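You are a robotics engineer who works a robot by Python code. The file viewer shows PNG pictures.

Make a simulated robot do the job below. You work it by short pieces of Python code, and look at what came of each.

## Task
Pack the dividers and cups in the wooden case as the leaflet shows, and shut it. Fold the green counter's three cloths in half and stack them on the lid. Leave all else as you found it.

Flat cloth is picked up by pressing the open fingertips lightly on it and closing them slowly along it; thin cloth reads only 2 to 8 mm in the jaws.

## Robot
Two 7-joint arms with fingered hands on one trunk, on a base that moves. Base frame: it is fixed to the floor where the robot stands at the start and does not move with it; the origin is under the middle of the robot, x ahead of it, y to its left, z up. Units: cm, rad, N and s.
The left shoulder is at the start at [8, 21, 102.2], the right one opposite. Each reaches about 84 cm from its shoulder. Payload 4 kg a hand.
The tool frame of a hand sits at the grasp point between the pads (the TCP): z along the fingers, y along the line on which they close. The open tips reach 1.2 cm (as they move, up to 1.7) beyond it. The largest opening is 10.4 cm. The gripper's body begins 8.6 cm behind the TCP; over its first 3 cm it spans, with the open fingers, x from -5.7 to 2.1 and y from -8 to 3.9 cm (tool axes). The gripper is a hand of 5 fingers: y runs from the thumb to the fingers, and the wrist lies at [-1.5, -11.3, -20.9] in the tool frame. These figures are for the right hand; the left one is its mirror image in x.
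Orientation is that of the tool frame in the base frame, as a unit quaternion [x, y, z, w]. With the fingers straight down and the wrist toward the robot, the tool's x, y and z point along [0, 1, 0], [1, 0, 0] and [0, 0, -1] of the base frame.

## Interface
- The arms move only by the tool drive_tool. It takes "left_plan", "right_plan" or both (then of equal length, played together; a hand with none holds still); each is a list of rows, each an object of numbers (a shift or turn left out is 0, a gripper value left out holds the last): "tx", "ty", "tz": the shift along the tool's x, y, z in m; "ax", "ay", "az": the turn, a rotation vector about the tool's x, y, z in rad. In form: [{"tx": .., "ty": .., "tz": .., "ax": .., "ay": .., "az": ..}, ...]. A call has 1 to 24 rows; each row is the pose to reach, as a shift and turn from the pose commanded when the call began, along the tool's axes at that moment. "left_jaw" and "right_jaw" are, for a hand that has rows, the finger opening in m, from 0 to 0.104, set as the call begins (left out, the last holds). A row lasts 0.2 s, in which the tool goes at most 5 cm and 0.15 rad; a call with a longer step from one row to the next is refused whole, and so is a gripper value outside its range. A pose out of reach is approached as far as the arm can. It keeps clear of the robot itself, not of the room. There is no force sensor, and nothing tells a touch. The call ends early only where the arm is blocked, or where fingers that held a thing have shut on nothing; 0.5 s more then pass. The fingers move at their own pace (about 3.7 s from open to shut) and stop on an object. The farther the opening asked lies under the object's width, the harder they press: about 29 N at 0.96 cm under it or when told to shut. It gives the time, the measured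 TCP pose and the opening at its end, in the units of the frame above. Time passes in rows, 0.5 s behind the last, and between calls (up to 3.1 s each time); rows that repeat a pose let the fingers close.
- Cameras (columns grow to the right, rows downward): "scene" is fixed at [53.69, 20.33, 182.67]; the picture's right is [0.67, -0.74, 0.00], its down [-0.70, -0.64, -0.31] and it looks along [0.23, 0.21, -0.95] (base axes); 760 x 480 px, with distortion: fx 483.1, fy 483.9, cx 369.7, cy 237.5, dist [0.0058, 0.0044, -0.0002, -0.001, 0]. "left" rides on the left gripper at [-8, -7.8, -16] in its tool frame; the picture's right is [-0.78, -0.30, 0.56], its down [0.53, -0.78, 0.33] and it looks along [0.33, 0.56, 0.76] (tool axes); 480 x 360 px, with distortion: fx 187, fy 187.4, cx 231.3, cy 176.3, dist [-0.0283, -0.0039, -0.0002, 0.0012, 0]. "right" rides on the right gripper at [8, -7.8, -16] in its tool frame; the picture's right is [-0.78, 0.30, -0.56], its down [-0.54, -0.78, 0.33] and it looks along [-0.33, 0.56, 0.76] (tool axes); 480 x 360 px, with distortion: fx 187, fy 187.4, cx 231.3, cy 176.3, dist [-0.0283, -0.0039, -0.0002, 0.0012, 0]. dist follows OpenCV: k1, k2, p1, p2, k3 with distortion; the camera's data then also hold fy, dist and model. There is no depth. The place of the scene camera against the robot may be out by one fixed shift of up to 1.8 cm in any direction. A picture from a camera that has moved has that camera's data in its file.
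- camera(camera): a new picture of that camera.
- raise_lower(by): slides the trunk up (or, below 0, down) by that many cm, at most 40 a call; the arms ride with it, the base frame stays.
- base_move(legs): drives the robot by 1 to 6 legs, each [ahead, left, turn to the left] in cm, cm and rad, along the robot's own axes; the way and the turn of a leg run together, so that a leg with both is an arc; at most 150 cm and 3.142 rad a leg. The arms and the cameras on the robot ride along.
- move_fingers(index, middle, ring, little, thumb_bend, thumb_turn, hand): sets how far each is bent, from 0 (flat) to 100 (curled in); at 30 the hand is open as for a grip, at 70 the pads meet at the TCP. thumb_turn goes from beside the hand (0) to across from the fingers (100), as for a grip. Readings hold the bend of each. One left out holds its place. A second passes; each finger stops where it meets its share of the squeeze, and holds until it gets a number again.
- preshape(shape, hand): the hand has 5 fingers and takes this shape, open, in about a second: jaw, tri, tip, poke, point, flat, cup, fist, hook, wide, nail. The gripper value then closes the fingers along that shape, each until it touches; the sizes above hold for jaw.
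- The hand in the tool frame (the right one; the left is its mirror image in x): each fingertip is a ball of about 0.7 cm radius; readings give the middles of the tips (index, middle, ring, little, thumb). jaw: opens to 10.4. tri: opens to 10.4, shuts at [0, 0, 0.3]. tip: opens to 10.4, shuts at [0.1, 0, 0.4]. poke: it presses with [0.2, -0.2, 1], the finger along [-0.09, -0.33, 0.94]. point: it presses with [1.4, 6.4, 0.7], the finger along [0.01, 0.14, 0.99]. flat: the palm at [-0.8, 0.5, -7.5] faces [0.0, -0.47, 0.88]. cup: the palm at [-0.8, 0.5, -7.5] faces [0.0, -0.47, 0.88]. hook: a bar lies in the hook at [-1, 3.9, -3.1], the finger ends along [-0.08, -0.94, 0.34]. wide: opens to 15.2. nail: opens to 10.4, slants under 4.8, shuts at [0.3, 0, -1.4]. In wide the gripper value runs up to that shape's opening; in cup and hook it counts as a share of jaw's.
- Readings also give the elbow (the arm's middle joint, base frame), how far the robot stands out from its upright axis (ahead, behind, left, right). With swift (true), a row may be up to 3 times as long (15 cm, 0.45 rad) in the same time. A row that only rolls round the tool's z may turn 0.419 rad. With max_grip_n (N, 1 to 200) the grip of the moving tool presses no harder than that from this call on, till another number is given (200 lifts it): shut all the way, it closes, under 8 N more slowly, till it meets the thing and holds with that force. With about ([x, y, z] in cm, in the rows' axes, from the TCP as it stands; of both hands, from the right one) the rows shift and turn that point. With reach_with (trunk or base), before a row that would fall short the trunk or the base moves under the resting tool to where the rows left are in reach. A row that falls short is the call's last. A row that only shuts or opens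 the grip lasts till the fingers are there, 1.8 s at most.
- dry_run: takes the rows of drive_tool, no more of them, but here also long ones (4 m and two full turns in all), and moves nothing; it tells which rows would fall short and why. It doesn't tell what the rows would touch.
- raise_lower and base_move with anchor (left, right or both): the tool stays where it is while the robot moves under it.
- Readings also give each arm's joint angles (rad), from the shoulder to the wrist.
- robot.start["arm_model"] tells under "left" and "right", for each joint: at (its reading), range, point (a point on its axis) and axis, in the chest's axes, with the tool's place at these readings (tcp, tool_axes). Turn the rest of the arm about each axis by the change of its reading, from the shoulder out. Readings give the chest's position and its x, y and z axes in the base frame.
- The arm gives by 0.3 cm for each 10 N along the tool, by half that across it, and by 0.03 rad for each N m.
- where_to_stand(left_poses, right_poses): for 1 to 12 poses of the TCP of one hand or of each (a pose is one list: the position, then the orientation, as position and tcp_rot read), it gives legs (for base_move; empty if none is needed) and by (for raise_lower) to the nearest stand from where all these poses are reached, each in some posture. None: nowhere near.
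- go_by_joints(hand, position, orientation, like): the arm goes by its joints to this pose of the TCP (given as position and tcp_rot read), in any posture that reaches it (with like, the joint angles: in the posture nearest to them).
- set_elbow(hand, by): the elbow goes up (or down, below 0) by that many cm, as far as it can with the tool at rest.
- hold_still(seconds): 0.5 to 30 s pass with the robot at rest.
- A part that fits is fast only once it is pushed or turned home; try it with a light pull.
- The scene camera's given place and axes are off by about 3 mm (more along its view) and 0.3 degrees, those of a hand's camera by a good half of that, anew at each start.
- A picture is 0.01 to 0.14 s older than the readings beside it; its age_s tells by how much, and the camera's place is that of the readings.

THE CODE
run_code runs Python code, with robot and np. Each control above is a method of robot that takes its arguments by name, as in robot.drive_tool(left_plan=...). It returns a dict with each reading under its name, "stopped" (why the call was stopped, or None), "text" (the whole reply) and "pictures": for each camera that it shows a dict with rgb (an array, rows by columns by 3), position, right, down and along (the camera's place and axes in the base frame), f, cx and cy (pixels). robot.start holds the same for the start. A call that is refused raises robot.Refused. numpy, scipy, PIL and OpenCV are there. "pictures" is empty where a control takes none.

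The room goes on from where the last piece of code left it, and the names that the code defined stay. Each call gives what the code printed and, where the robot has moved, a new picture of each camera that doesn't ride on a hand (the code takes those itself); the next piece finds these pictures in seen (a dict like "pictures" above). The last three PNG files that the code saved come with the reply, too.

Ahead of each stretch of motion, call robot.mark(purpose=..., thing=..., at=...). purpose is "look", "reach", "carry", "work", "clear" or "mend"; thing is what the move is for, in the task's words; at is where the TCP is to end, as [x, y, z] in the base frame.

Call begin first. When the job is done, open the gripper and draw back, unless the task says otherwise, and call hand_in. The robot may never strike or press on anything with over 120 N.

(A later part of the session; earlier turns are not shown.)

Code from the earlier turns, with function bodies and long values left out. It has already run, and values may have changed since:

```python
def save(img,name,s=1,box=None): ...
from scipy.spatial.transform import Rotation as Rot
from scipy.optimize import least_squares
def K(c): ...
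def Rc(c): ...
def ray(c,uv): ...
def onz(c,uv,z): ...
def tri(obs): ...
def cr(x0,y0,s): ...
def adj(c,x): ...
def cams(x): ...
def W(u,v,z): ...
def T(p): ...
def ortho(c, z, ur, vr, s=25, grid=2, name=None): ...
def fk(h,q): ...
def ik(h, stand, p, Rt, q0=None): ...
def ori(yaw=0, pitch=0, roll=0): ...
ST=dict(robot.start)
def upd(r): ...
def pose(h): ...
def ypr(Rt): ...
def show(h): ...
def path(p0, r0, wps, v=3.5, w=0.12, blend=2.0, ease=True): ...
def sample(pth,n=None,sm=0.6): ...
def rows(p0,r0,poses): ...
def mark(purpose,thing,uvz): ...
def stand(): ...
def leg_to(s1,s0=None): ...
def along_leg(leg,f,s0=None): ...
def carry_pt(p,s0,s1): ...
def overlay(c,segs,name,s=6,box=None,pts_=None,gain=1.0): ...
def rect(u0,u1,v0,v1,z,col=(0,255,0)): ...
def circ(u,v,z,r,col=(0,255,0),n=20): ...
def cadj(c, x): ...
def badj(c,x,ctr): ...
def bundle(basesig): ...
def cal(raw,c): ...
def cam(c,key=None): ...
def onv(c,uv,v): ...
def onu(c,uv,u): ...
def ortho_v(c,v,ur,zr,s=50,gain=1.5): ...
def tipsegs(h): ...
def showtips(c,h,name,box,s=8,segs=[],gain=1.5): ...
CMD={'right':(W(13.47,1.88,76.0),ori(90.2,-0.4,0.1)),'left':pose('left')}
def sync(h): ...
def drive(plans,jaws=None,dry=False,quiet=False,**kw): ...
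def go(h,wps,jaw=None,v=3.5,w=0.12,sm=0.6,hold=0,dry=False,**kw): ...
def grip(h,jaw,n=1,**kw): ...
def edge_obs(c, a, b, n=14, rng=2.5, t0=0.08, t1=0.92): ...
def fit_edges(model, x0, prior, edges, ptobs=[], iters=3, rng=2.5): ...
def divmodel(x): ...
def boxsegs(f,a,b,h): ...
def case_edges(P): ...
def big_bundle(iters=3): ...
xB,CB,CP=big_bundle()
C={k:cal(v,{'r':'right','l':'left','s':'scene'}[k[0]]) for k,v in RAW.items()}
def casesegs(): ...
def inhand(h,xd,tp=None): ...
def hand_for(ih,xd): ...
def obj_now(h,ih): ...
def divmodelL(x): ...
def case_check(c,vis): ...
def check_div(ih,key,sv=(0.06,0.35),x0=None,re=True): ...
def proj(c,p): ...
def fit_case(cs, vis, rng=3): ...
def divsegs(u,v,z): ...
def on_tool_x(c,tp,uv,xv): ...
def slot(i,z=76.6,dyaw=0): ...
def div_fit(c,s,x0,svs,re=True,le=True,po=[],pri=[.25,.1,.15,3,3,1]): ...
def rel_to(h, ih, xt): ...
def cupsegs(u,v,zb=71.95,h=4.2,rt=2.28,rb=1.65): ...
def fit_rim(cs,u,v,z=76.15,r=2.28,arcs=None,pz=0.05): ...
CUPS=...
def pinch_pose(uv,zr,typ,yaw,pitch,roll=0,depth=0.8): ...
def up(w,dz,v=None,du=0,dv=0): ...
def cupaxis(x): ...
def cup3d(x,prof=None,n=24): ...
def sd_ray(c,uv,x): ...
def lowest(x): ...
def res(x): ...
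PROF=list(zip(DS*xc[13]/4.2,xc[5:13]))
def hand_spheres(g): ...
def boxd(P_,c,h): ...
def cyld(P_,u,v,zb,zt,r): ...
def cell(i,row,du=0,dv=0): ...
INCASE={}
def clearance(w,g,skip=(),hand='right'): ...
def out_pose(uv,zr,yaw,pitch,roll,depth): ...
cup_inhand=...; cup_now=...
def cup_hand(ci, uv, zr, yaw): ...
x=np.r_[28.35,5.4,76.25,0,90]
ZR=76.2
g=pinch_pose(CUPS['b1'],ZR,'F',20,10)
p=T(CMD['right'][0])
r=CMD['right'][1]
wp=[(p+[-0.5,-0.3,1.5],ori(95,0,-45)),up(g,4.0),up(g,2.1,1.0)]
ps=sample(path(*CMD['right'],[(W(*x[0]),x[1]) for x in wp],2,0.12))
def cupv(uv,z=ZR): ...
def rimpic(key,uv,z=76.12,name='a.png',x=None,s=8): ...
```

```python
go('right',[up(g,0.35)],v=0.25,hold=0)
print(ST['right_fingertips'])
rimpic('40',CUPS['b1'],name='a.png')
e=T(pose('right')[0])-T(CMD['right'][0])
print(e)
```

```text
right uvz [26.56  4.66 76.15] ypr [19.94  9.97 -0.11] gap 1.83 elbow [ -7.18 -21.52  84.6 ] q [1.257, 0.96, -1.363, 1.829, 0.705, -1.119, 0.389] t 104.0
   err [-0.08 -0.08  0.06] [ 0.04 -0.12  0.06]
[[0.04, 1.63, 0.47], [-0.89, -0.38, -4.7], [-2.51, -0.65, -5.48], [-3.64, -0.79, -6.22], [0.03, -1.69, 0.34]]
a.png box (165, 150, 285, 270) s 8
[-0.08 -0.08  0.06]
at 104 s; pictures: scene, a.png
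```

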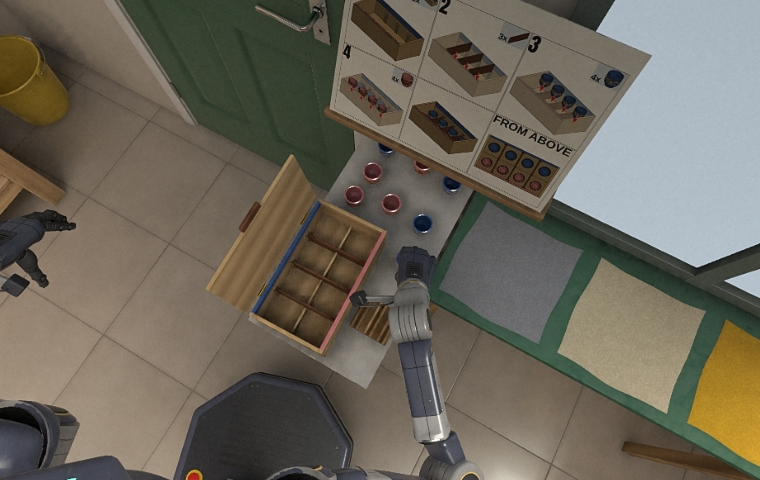

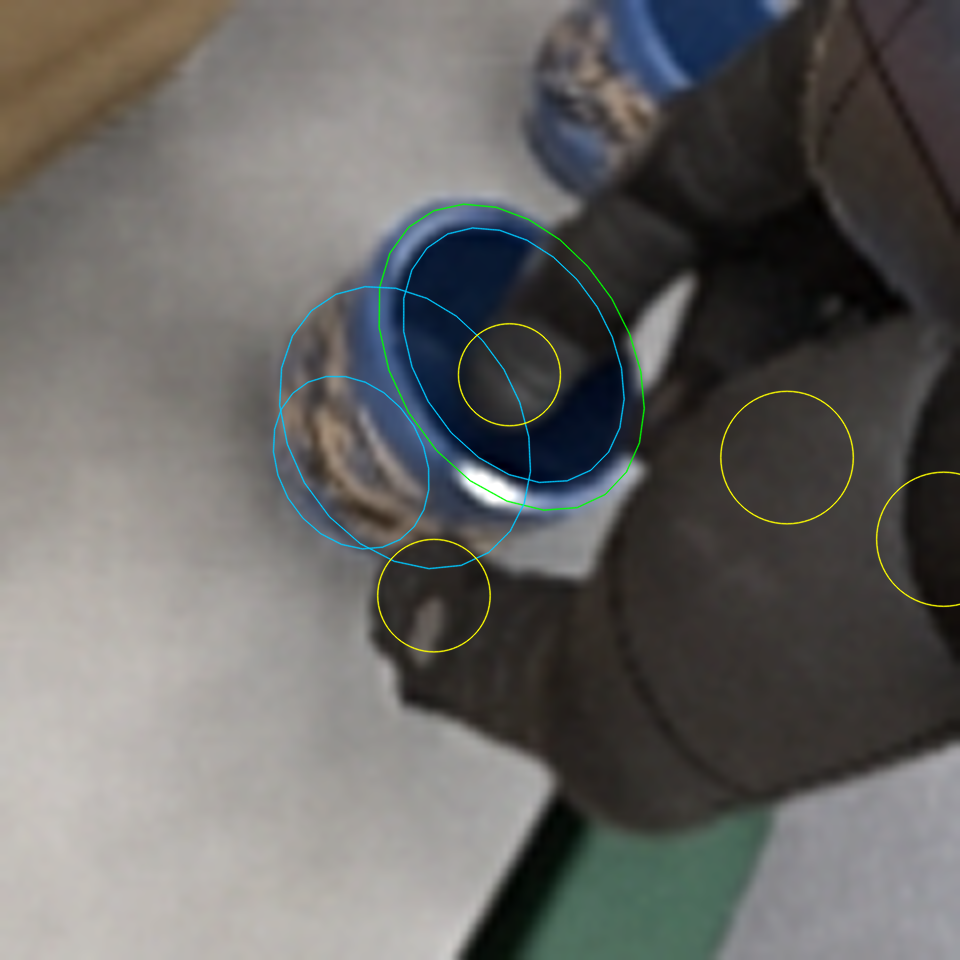

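```python
go('right',[up(g,-0.1)],v=0.25,hold=0)
rimpic('41',CUPS['b1'],name='a.png',s=6)
e=T(pose('right')[0])-T(CMD['right'][0])
if e[2]<0.15:
    grip('right',0,n=1,max_grip_n=9)
    print(ST['right_fingertips'])
    rimpic('42',CUPS['b1'],name='b.png',s=6)
```

```text
right uvz [26.51  4.63 75.7 ] ypr [19.95  9.86 -0.17] gap 1.83 elbow [ -7.38 -21.48  84.3 ] q [1.262, 0.948, -1.372, 1.827, 0.695, -1.11, 0.384] t 104.9
   err [-0.13 -0.11  0.06] [ 0.14 -0.18  0.05]
a.png box (165, 150, 285, 270) s 6
right uvz [26.5   4.64 75.7 ] ypr [19.94  9.97 -0.11] gap 0.07 elbow [ -7.38 -21.48  84.3 ] q [1.262, 0.948, -1.372, 1.827, 0.695, -1.11, 0.384] t 106.6
   err [-0.13 -0.09  0.06] [ 0.04 -0.12  0.06]
[[0.17, 0.51, 0.35], [-0.93, -0.31, -5.26], [-2.5, -0.78, -6.07], [-3.6, -0.78, -6.67], [-0.01, -0.71, 0.25]]
b.png box (165, 150, 285, 270) s 6
at 107 s; pictures: scene, a.png, b.png
```

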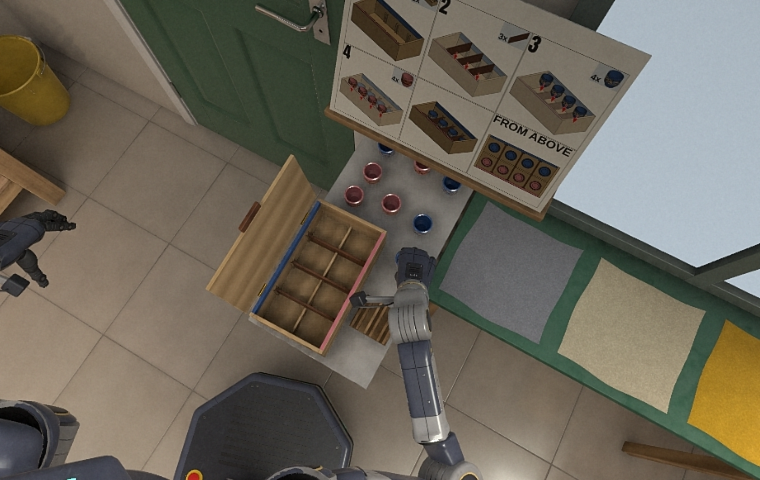

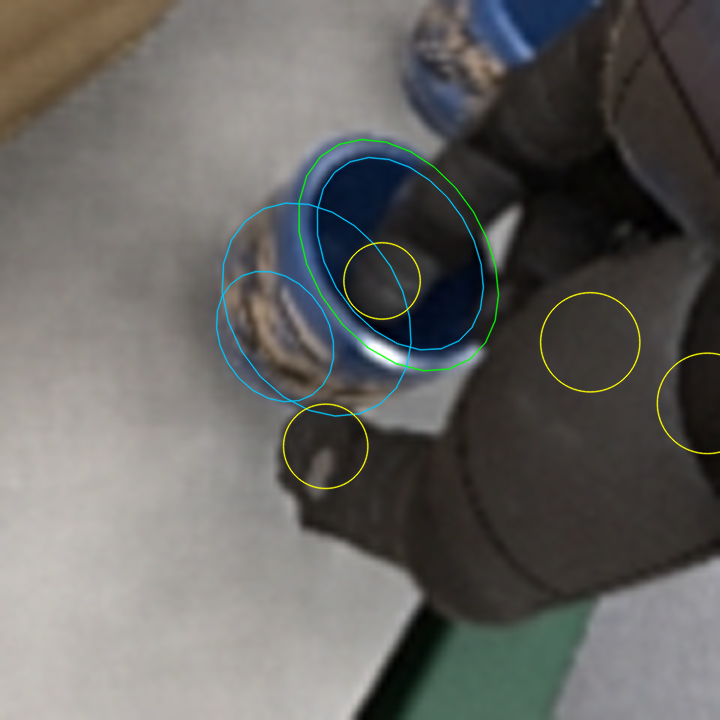

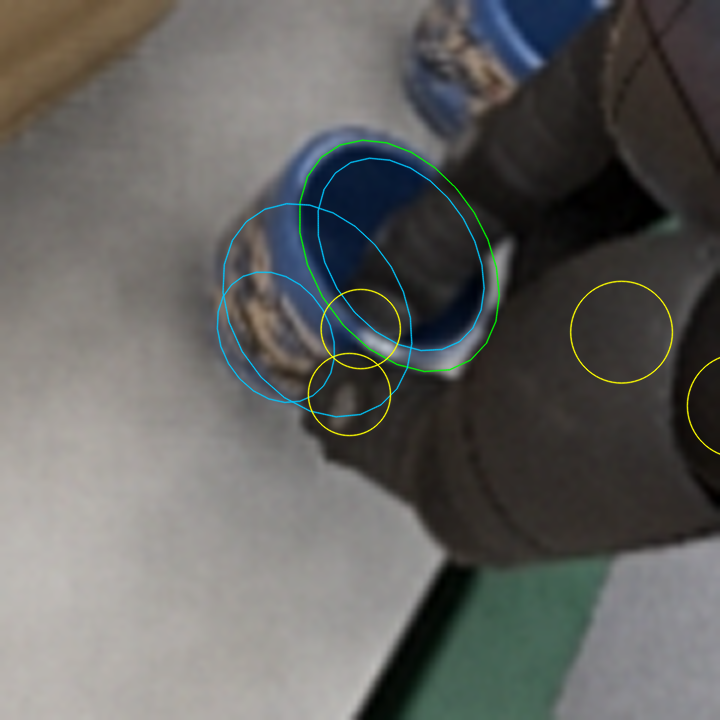

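```python
mark('carry','blue cup',pinch_pose(cell(3,'b'),77.1,'F',60,10)[0])
go('right',[up(g,2.0)],v=0.8,hold=0)
print(ST['right_fingertips'])
def tool_cup(q):
    # q: rim centre in the tool frame, tilt about tool x and y (deg) of the cup's up axis from -z
    ax=Rot.from_euler('xy',q[3:5],degrees=True).apply([0,0,-1]);return np.array(q[:3]),ax
def fit_cup(c,q0,arcs,pri=[.4,.3,.2,8,8],silr=(0.25,0.97)):
    p,r=pose('right');q=np.array(q0,float);q0=q.copy()
    def frame(q):
        o,ax=tool_cup(q);e1=np.array([0,1.,0])-ax*ax[1];e1/=np.linalg.norm(e1);e2=np.cross(ax,e1);e2*=np.sign(e2[0])
        return p+r.apply(o),r.apply(ax),r.apply(e1),r.apply(e2)
    def pt(q,d,rad,t):
        o,ax,e1,e2=frame(q);return o-ax*d+rad*(np.cos(t)*e1+np.sin(t)*e2)
    img=c['rgb'].astype(float)
    for it in range(4):
        E=[]
        for (d,rad,a0,a1_) in arcs:
            for t in np.radians(np.arange(a0,a1_,8)):
                for o in edge_obs(c,pt(q,d,rad,t-.02),pt(q,d,rad,t+.02),n=2,rng=2.0 if it==0 else 1.2,t0=.49,t1=.51)[:1]:E.append((d,rad,t,o[1],o[2]))
        s=least_squares(lambda q:np.r_[[((proj(c,pt(q,d,rad,t))-uv)@nr)/0.6 for d,rad,t,uv,nr in E],(q-q0)/pri],q,loss='soft_l1');q=s.x
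    print('cup in hand',q,'n',len(E),'cost',round(s.cost,1));return q
ARC_F=[(0,1.92,25,140),(2.65,2.3,60,150),(0,1.92,-150,-105)]
c=cam('right','r43');q=fit_cup(c,[0.3,2.15,-0.15,10,0],ARC_F);ci=tool_cup(q);x=cup_now(ci);print(x)
rimpic('43',None,x=x,s=9)
```

```text
right uvz [26.5   4.65 77.87] ypr [19.94  9.97 -0.11] gap 0.03 elbow [ -6.52 -21.79  85.3 ] q [1.239, 0.991, -1.323, 1.847, 0.738, -1.161, 0.396] t 107.8
   err [-0.14 -0.09  0.13] [ 0.04 -0.12  0.06]
[[0.17, 0.51, 0.35], [-0.96, -0.13, -5.84], [-2.52, -0.43, -6.5], [-3.77, -0.66, -7.13], [-0.05, -0.65, 0.35]]
cup in hand [ 0.58  1.78 -0.62  8.74 -3.53] n 32 cost 6.2
[ 27.85   5.76  78.79 128.4   86.21]
a.png box (165, 150, 285, 270) s 9
at 108 s; pictures: scene, a.png
```

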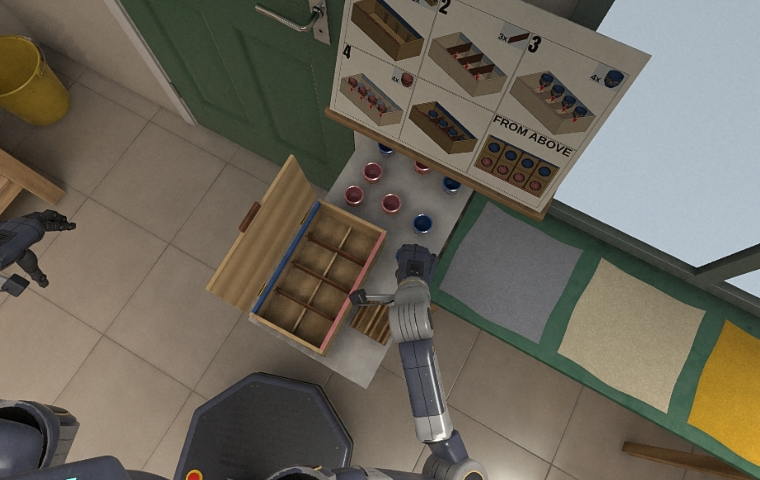

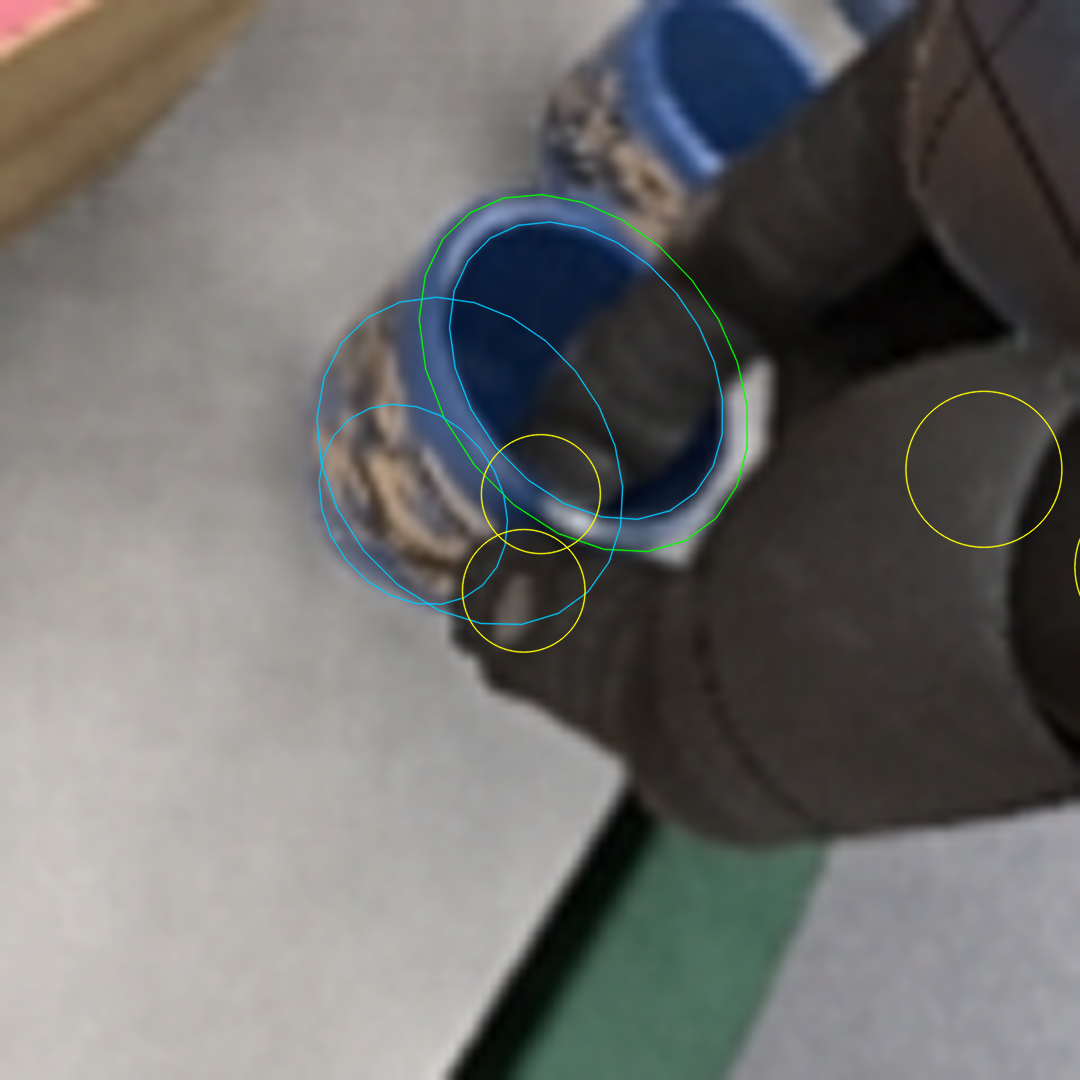

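```python
ARC_F=[(0,1.98,25,140),(2.65,2.33,60,150),(0,1.98,-150,-105)]
q=fit_cup(c,[0.3,2.1,-0.1,10,0],ARC_F,pri=[.4,.15,.04,4,4]);ci=tool_cup(q);print(cup_now(ci))
ZIN=77.05
OFFS=np.array([0.09,0.1,-0.07])   # steady tracking offset of the right arm here
def cup_cmd(ci,uv,zr,yaw):
    w=cup_hand(ci,uv,zr,yaw);return (w[0]+OFFS,w[1])
w=cup_cmd(ci,cell(3,'b'),ZIN,62);print(w[0],ypr(w[1]),clearance(cup_hand(ci,cell(3,'b'),ZIN,62),1.3,('b1',)))
p=T(CMD['right'][0]);r=CMD['right'][1]
wp=[(np.array([p[0],p[1]+0.5,86.3]),ori(25,10),2.5),up(w,9.7,2.8),up(w,4.6,1.3)]
go('right',wp,hold=0)
def cellpic(key,q0,arcs,name='a.png'):
    c=cam('right','r'+key);C['r'+key]=c
    q=fit_cup(c,q0,arcs,pri=[.4,.15,.04,4,4]);x=cup_now(tool_cup(q));ax,_,_=cupaxis(x);print('rim',x,'foot',x[:3]-4.25*ax)
    sg=cup3d(x,[(0,2.28),(0,1.95),PROF[4],PROF[-1]])+casesegs()
    showtips(c,'right',name,(130,110,310,290),6,sg,gain=1.7);return q
q=cellpic('44',q,ARC_F);print(cell(3,'b'))
```

```text
cup in hand [ 0.36  2.07 -0.11  9.67 -2.3 ] n 30 cost 2.7
[ 28.27   5.68  78.34 116.77  87.6 ]
[25.57 22.55 76.51] [62.    9.67  2.3 ] [(-0.13, 'far', 'ring'), (0.37, 'ridge', 'thumb'), (0.65, 'div2', 'thumb')]
right uvz [25.5  22.5  81.13] ypr [61.68  9.56  2.17] gap 0.0 elbow [  3.79 -14.39  89.3 ] q [0.764, 1.152, -1.176, 1.506, 1.297, -1.108, -0.204] t 111.2
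   err [-0.07 -0.04  0.02] [ 0.1  -0.18  0.32]
cup in hand [ 0.47  2.16 -0.11 10.7  -2.66] n 33 cost 2.9
rim [26.09 24.58 81.61 84.15 88.76] foot [26.08 24.49 77.36]
a.png box (130, 110, 310, 290) s 6
(np.float64(26.114908562818098), np.float64(24.398936037850646))
at 111 s; pictures: scene, a.png
```

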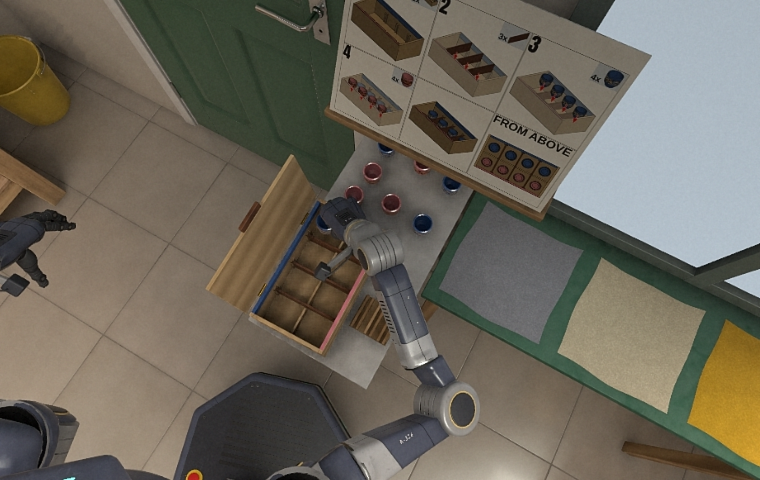

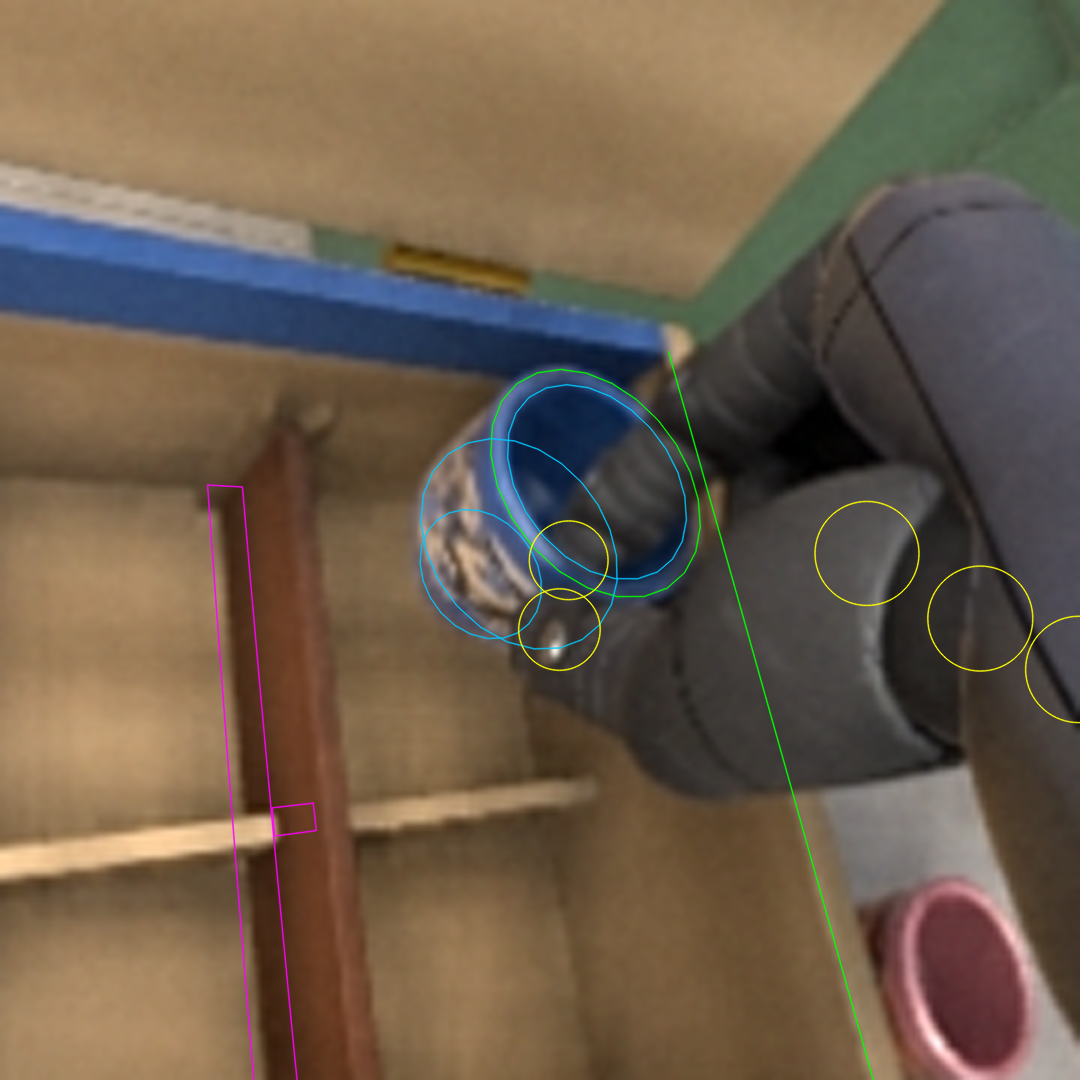

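```python
ci=tool_cup(q)
def best_yaw(ci,i,row,name,yaws,dus=(0,),dvs=(0,),g=1.3):
    b=sorted([(clearance(cup_hand(ci,cell(i,row,du,dv),ZIN,yw),g,(name,))[0][0]-0.25*np.hypot(du,dv),yw,du,dv) for yw in yaws for du in dus for dv in dvs],reverse=True)[0]
    print(b,clearance(cup_hand(ci,cell(i,row,b[2],b[3]),ZIN,b[1]),g,(name,)));return b[1:]
yw,du,dv=best_yaw(ci,3,'b','b1',range(40,70,3),(0,-.15,-.3))
w=cup_cmd(ci,cell(3,'b',du,dv),ZIN,yw)
go('right',[up(w,3.5,1.0),up(w,0.8,1.0),up(w,0,0.5)],w=0.07,hold=0)
q=cellpic('45',q,ARC_F)
```

```text
(np.float64(0.07250000000000001), 58, -0.15, 0) [(0.11, 'far', 'ring'), (0.27, 'div2', 'thumb'), (0.29, 'ridge', 'thumb')]
right uvz [25.26 22.43 76.83] ypr [58.05 10.95  2.02] gap 0.0 elbow [  1.84 -14.75  86.7 ] q [0.812, 1.047, -1.26, 1.539, 1.178, -0.998, -0.162] t 112.9
   err [-0.08 -0.04  0.38] [-0.24 -0.63 -0.06]
cup in hand [ 0.46  2.23 -0.11 10.19 -5.75] n 26 cost 2.4
rim [ 26.02  24.5   77.37 159.35  86.25] foot [26.28 24.4  73.13]
a.png box (130, 110, 310, 290) s 6
at 113 s; pictures: scene, a.png
```

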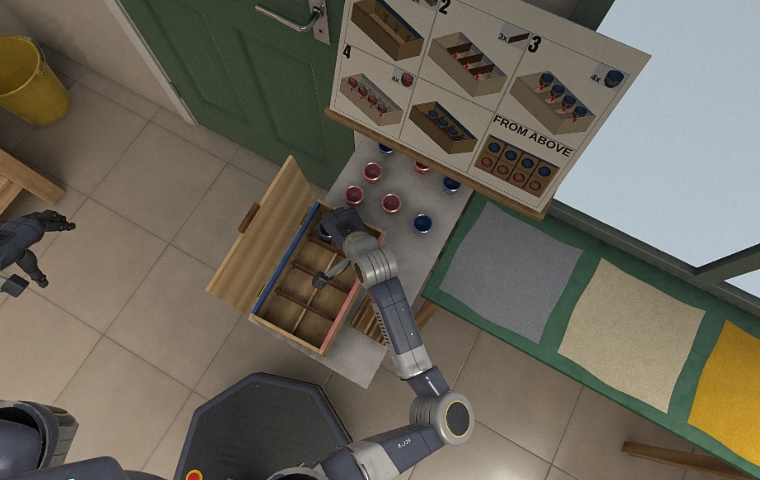

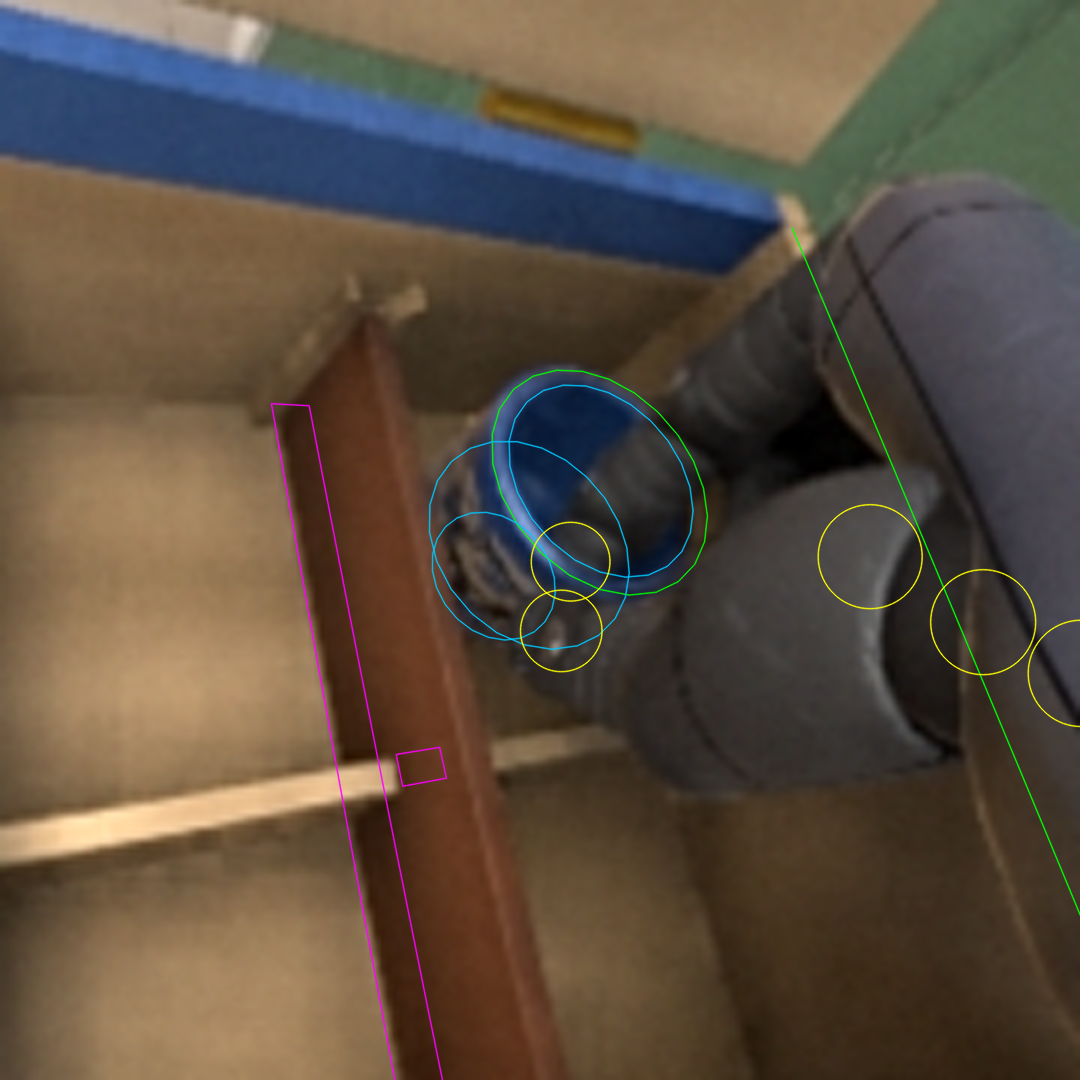

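```python
p=T(CMD['right'][0]);r=CMD['right'][1]
mark('clear','blue cup',p+[0,0,8])
go('right',[(p+[0,0,0.22],r)],jaw=1.3,v=0.2,hold=2)
go('right',[(p+[0,0,3],r,1.0),(p+[0.3,-0.5,8],r,2.5)],jaw=None)
C['s46']=cam('scene','s46');C['r46']=c=cam('right','r46')
showtips(c,'right','a.png',(100,110,310,300),5,cup3d(cupv(cell(3,'b'),77.05),[(0,2.28),(0,1.95)])+casesegs(),gain=1.7)
```

```text
right uvz [25.29 22.42 76.89] ypr [58.05 10.95  2.02] gap 1.09 elbow [  1.84 -14.75  86.7 ] q [0.812, 1.049, -1.258, 1.541, 1.178, -1.0, -0.161] t 115.4
   err [-0.05 -0.05  0.22] [-0.24 -0.63 -0.06]
right uvz [25.52 21.88 84.55] ypr [58.02 10.54  2.42] gap 1.09 elbow [  4.13 -15.09  90.9 ] q [0.784, 1.211, -1.147, 1.557, 1.29, -1.136, -0.091] t 117.0
   err [-0.12 -0.09  0.1 ] [ 0.17 -0.23 -0.02]
a.png box (100, 110, 310, 300) s 5
at 117 s; pictures: scene, a.png
```

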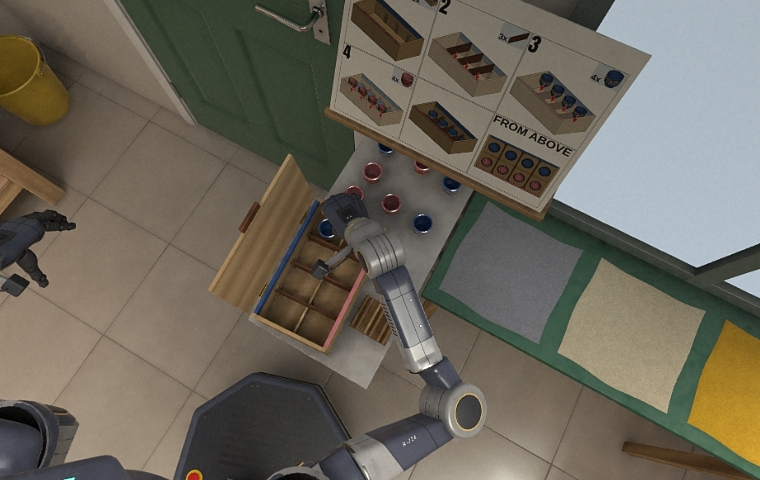

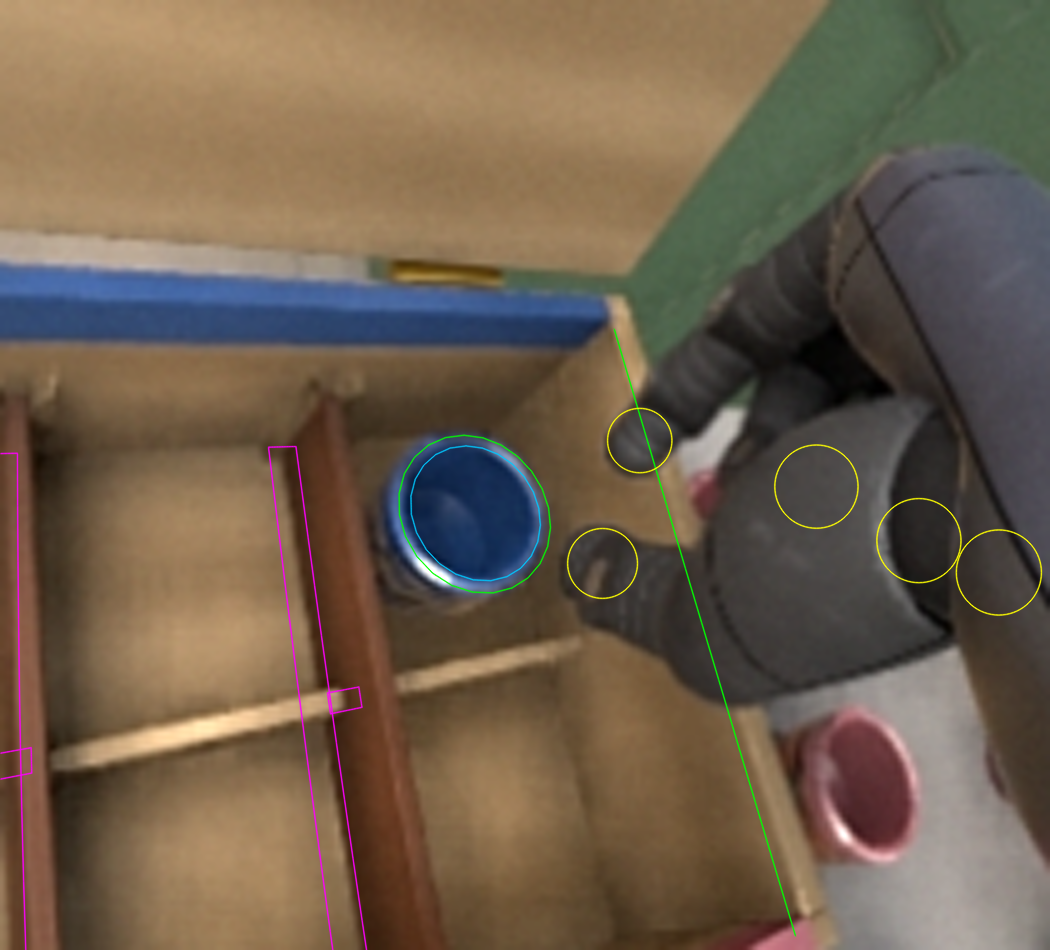

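```python
INCASE['b1']=cell(3,'b')
def hover(name,typ,yaw,pitch,roll=0,via=[],h=2.4,jaw=1.9,depth=0.85):
    g=pinch_pose(CUPS[name],76.15,typ,yaw,pitch,roll,depth);g=(g[0]+OFFS,g[1])
    mark('reach',('blue' if name[0]=='b' else 'pink')+' cup',g[0])
    wp=via+[up(g,h+2.0),up(g,h,1.2)]
    ps=sample(path(*CMD['right'],[(W(*x[0]),)+tuple(x[1:]) for x in wp],3,0.12))
    cl=min(clearance((T(p),r),jaw)[0] for p,r in ps);print('path clearance',cl,'at grip',clearance(g,jaw,(name,)))
    r_=go('right',wp,dry=True)
    if 'every row' not in r_['text'] or cl[0]<0.3: print('NOT MOVED');return g
    go('right',wp,jaw=jaw,v=3,hold=0)
    return g
def locate(name,key,arc=(25,140),yaw=0):
    c=cam('right','r'+key);C['r'+key]=c
    x=fit_rim([c],*CUPS[name],76.13,1.96,arcs=[(yaw+arc[0],yaw+arc[1])],pz=0.01);print(name,CUPS[name],'->',x)
    showtips(c,'right','a.png',(150,130,300,280),6,cup3d(cupv(x[:2],76.13),[(0,2.28),(0,1.95),PROF[4],PROF[-1]]),gain=1.7);return tuple(x[:2])
g=hover('b2','F',20,10,via=[((29,14,84.5),ori(40,10))])
uv=locate('b2','47',(10,240),20)
s=C['s47']=cam('scene','s47');CP.update(yaw=3.3,vc=19.8)
VS={'fo':(.4,.95),'ni':(.1,.9),'no':(.5,.95),'bo':(.05,.95),'bl':(.05,.95),'po':(.03,.45),'pi':(.03,.45)}
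fit_case([s],[VS]);overlay(s,casesegs()+circ(*cell(3,'b'),77.05,2.28),'b.png',5,(240,190,420,370),gain=1.5);
```

```text
path clearance (0.99, 'b2', 'index') at grip [(2.31, 'table', 'thumb'), (5.41, 'p2', 'index'), (6.16, 'pink', 'thumb')]
DRY 9 rows: every row is in reach
right uvz [36.    5.51 78.03] ypr [20.07 10.21  0.14] gap 1.6 elbow [ -0.29 -18.97  88.2 ] q [0.99, 1.11, -1.22, 1.447, 0.838, -1.026, 0.29] t 119.3
   err [-0.08 -0.12  0.06] [-0.21  0.15 -0.07]
b2 (37.85, 6.3) -> [37.72  6.22 76.13  1.96]
a.png box (150, 130, 300, 280) s 6
 edges [(14, 0.0), (14, -0.0), (14, 0.0), (14, -0.3), (14, 0.2), (14, -0.0), (14, 0.1)]  pts []
case [15.86 20.12  3.52]
b.png box (240, 190, 420, 370) s 5
at 119 s; pictures: scene, a.png, b.png
```

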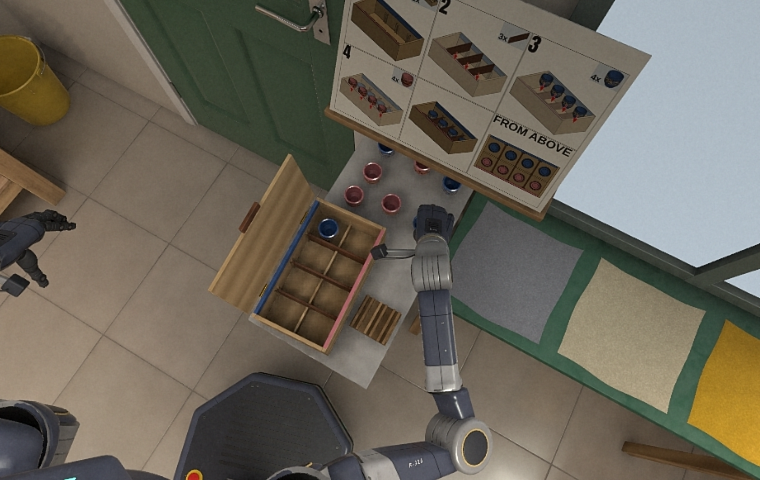

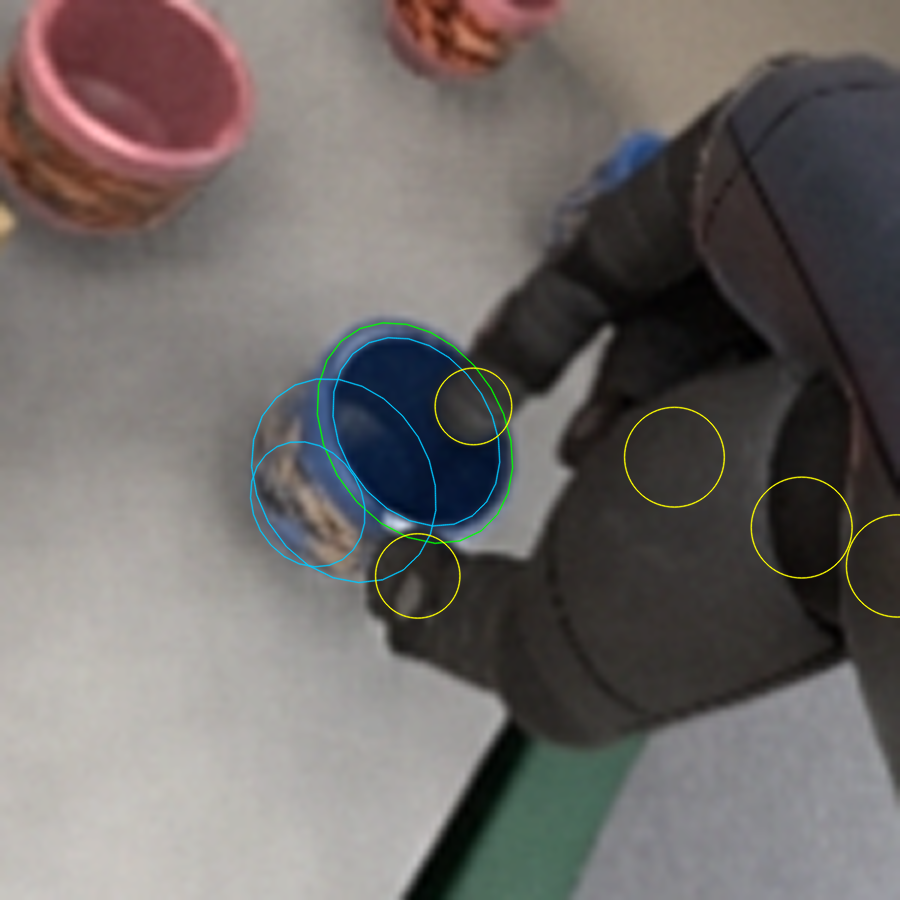

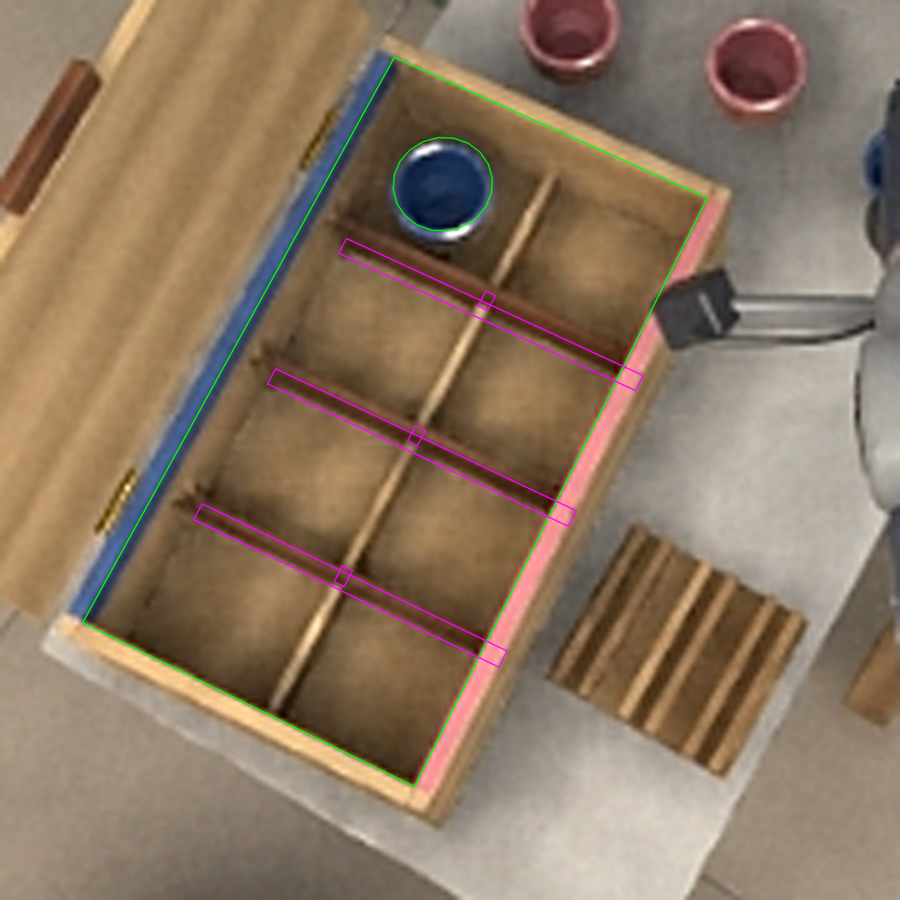

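```python
def take(name,uv,typ,yaw,pitch,roll=0,depth=0.85,key='x'):
    CUPS[name]=uv
    g=pinch_pose(uv,76.15,typ,yaw,pitch,roll,depth);g=(g[0]+OFFS,g[1])
    go('right',[up(g,1.6,0.6),up(g,0,0.6)],hold=0)
    e=T(pose('right')[0])-T(CMD['right'][0])
    if e[2]>0.25: print('BLOCKED?');return None,None
    grip('right',0,n=1,max_grip_n=9);print(ST['right_fingertips'])
    o,ax=cup_inhand(cupv(uv,76.13))
    e=least_squares(lambda a_:Rot.from_euler('xy',a_,degrees=True).apply([0,0,-1])-ax,[0,0]).x
    return g,np.r_[o,e]
def carry_check(w,wp,q,arcs,key):
    r_=go('right',wp,dry=True)
    if 'every row' not in r_['text']: print('NOT MOVED');return q
    go('right',wp,hold=0);return cellpic(key,q,arcs)
INCASE['b1']=cell(3,'b')
g,q=take('b2',uv,'F',20,10);print(q)
c=cam('right','r48');q=fit_cup(c,q,ARC_F,pri=[.4,.15,.04,3,3]);ci=tool_cup(q)
rimpic('48',None,x=cup_now(ci),name='b.png',s=6)
w=cup_cmd(ci,cell(2,'b'),ZIN,72);print(clearance(w,1.3,('b2',)))
mark('carry','blue cup',w[0])
q=carry_check(w,[up(g,2,1.2),(np.array([g[0][0]-2,g[0][1]+0.5,86.3]),ori(25,10),2.8),up(w,9.7,3.0),up(w,4.6,1.3)],q,ARC_F,'49');print(cell(2,'b'))
```

```text
right uvz [35.85  5.46 75.62] ypr [20.07 10.21  0.14] gap 1.6 elbow [ -1.05 -18.68  86.9 ] q [1.0, 1.058, -1.241, 1.436, 0.801, -0.983, 0.276] t 120.8
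   err [-0.1  -0.1   0.05] [-0.21  0.15 -0.07]
right uvz [35.87  5.45 75.66] ypr [20.07 10.21  0.14] gap 0.0 elbow [ -1.05 -18.68  86.9 ] q [1.0, 1.059, -1.241, 1.436, 0.801, -0.984, 0.276] t 121.9
   err [-0.08 -0.11  0.09] [-0.21  0.15 -0.07]
[[0.09, 0.5, 0.4], [-0.81, -0.46, -4.86], [-2.54, -0.68, -5.71], [-3.63, -0.79, -6.35], [-0.03, -0.87, 0.31]]
[ 0.09  2.05 -0.11 10.21 -0.14]
cup in hand [ 0.21  1.88 -0.13  9.77 -2.74] n 32 cost 4.6
b.png box (165, 150, 285, 270) s 6
[(0.41, 'ridge', 'thumb'), (1.15, 'div1', 'thumb'), (2.24, 'blue', 'index')]
DRY 18 rows: every row is in reach
right uvz [18.84 22.49 81.13] ypr [71.68  9.77  2.6 ] gap 0.0 elbow [  1.98 -15.91  87.9 ] q [0.848, 1.101, -1.204, 1.686, 1.381, -1.175, -0.286] t 125.9
   err [-0.05 -0.09  0.  ] [-0.02 -0.19  0.31]
cup in hand [ 0.34  1.95 -0.13  8.67 -5.19] n 22 cost 4.7
rim [  19.11   24.39   81.61 -175.26   87.21] foot [19.32 24.41 77.36]
a.png box (130, 110, 310, 290) s 6
(np.float64(19.165394209542857), np.float64(24.284263746662635))
at 126 s; pictures: scene, b.png, a.png
```

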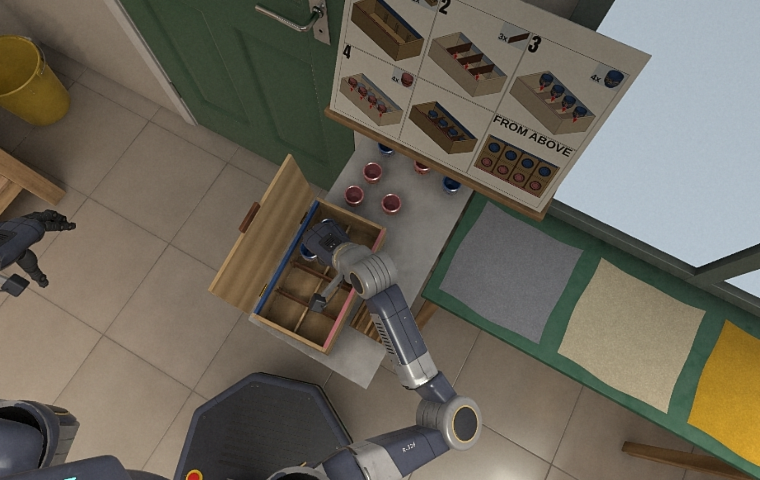

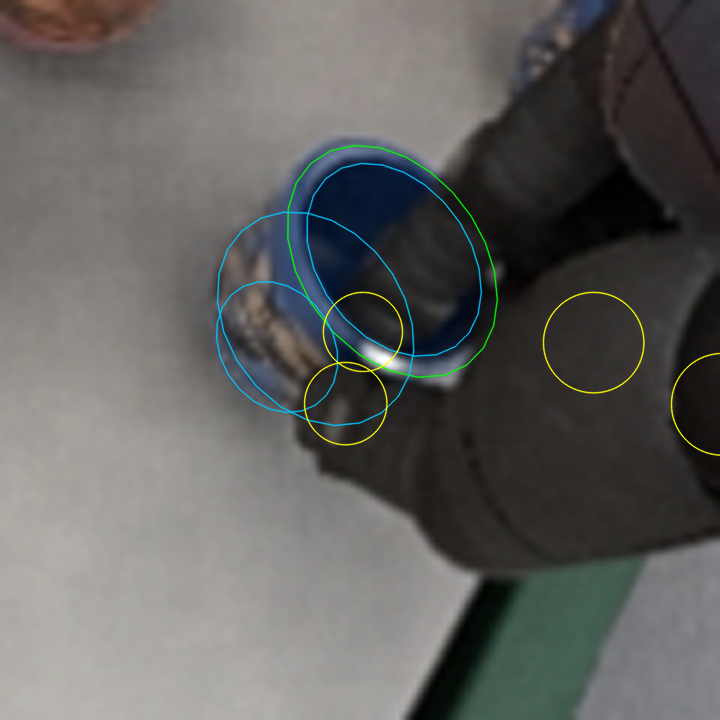

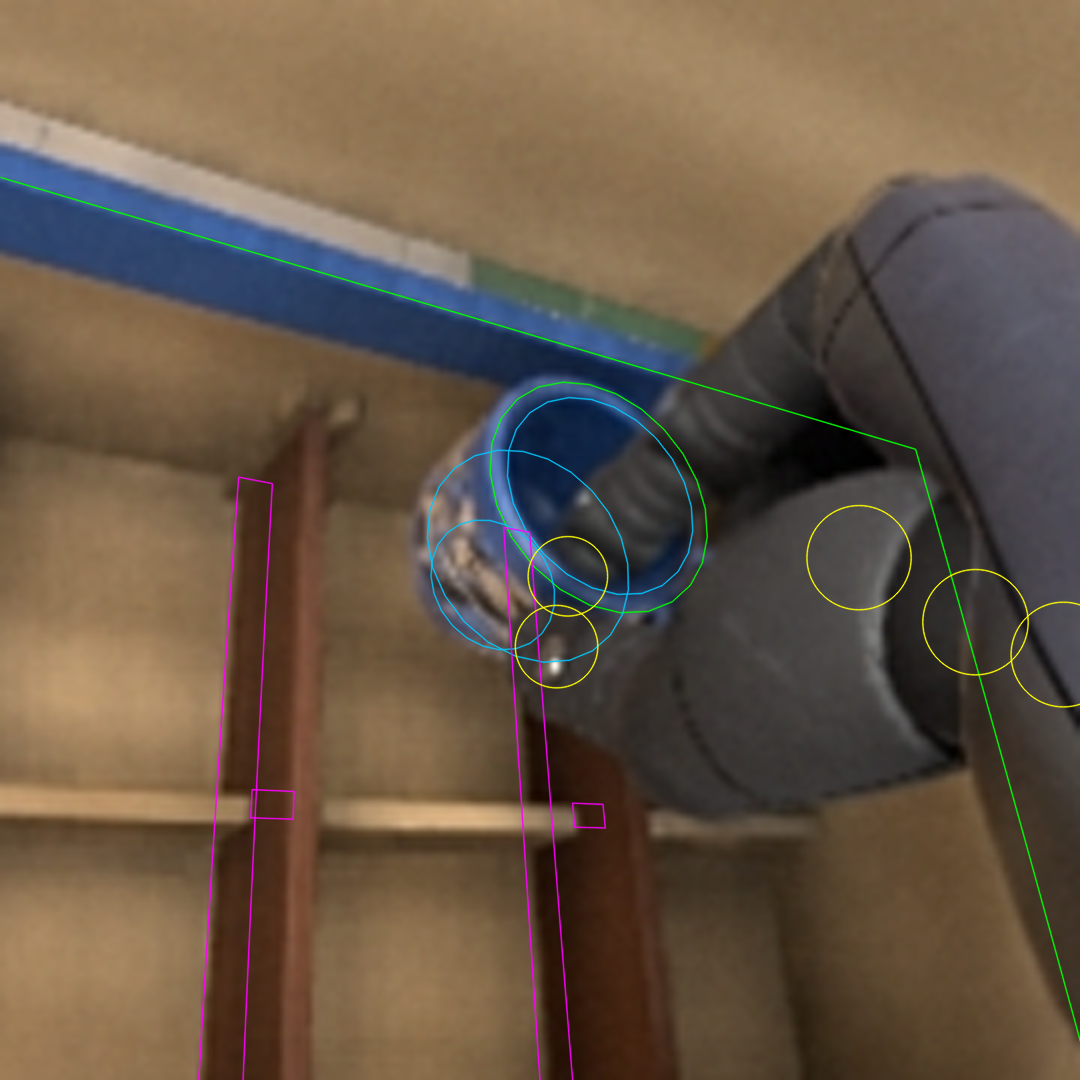

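```python
def place(name,w,where):
    go('right',[up(w,0.8,1.1),up(w,0,0.5)],hold=0)
    e=T(pose('right')[0])-T(CMD['right'][0])
    if e[2]>0.45: print('BLOCKED?');return False
    mark('clear',('blue' if name[0]=='b' else 'pink')+' cup',up(w,8)[0])
    grip('right',1.4);INCASE[name]=where;return True
def hover(name,typ,yaw,pitch,roll=0,via=[],h=2.4,jaw=1.9,depth=0.85,pre=(0,0,2.0)):
    g=pinch_pose(CUPS[name],76.15,typ,yaw,pitch,roll,depth);g=(g[0]+OFFS,g[1])
    mark('reach',('blue' if name[0]=='b' else 'pink')+' cup',g[0])
    wp=via+[up(g,h+pre[2],du=pre[0],dv=pre[1]),up(g,h,1.2)]
    ps=sample(path(*CMD['right'],[(W(*x[0]),)+tuple(x[1:]) for x in wp],3,0.12))
    cs=[clearance((T(p),r),jaw)[0] for p,r in ps if T(p)[2]>79 or T(p)[0]>31];cl=min(cs);print('path clearance',cl,'at grip',clearance(g,jaw,(name,)))
    r_=go('right',wp,dry=True)
    if 'every row' not in r_['text'] or cl[0]<0.3: print('NOT MOVED');return g
    go('right',wp,v=3,hold=0)
    return g
if place('b2',w,cell(2,'b')):
    g=hover('b3','F',20,16,via=[up(w,2.5,1.1),up(w,8,2.5),((33,9,84),ori(30,16))],pre=(-2,0,1.3),jaw=1.4)
    uv=locate('b3','50',(10,240),20)
    s=C['s50']=cam('scene','s50');fit_case([s],[VS]);overlay(s,casesegs()+sum([circ(*q_,77.05,2.28) for q_ in INCASE.values()],[]),'b.png',5,(240,190,420,370),gain=1.5);
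```

```text
right uvz [18.8  22.48 76.57] ypr [71.68  9.77  2.6 ] gap 0.0 elbow [  0.26 -15.81  85.6 ] q [0.88, 1.005, -1.281, 1.662, 1.323, -1.105, -0.358] t 127.7
   err [-0.08 -0.09  0.04] [-0.02 -0.19  0.31]
right uvz [18.8  22.5  76.59] ypr [71.67  9.77  2.72] gap 1.41 elbow [  0.26 -15.81  85.6 ] q [0.88, 1.005, -1.281, 1.663, 1.323, -1.105, -0.358] t 129.2
   err [-0.09 -0.08  0.06] [-0.02 -0.07  0.32]
path clearance (0.81, 'b3', 'thumb') at grip [(2.21, 'table', 'thumb'), (3.79, 'ledge', 'wristb'), (4.81, 'wall', 'mid')]
DRY 19 rows: every row is in reach
right uvz [48.6   4.12 78.07] ypr [19.95 16.15  0.07] gap 1.41 elbow [  5.18 -13.29  90.9 ] q [0.712, 1.218, -1.063, 0.831, 1.037, -0.745, -0.082] t 133.6
   err [ 0.01 -0.11  0.1 ] [-0.15  0.06  0.05]
b3 (50.4, 4.9) -> [50.34  4.84 76.13  1.94]
a.png box (150, 130, 300, 280) s 6
 edges [(14, 0.0), (14, -0.0), (14, 0.0), (13, -0.3), (14, 0.2), (14, -0.0), (14, 0.1)]  pts []
case [15.87 20.13  3.54]
b.png box (240, 190, 420, 370) s 5
at 134 s; pictures: scene, a.png, b.png
```

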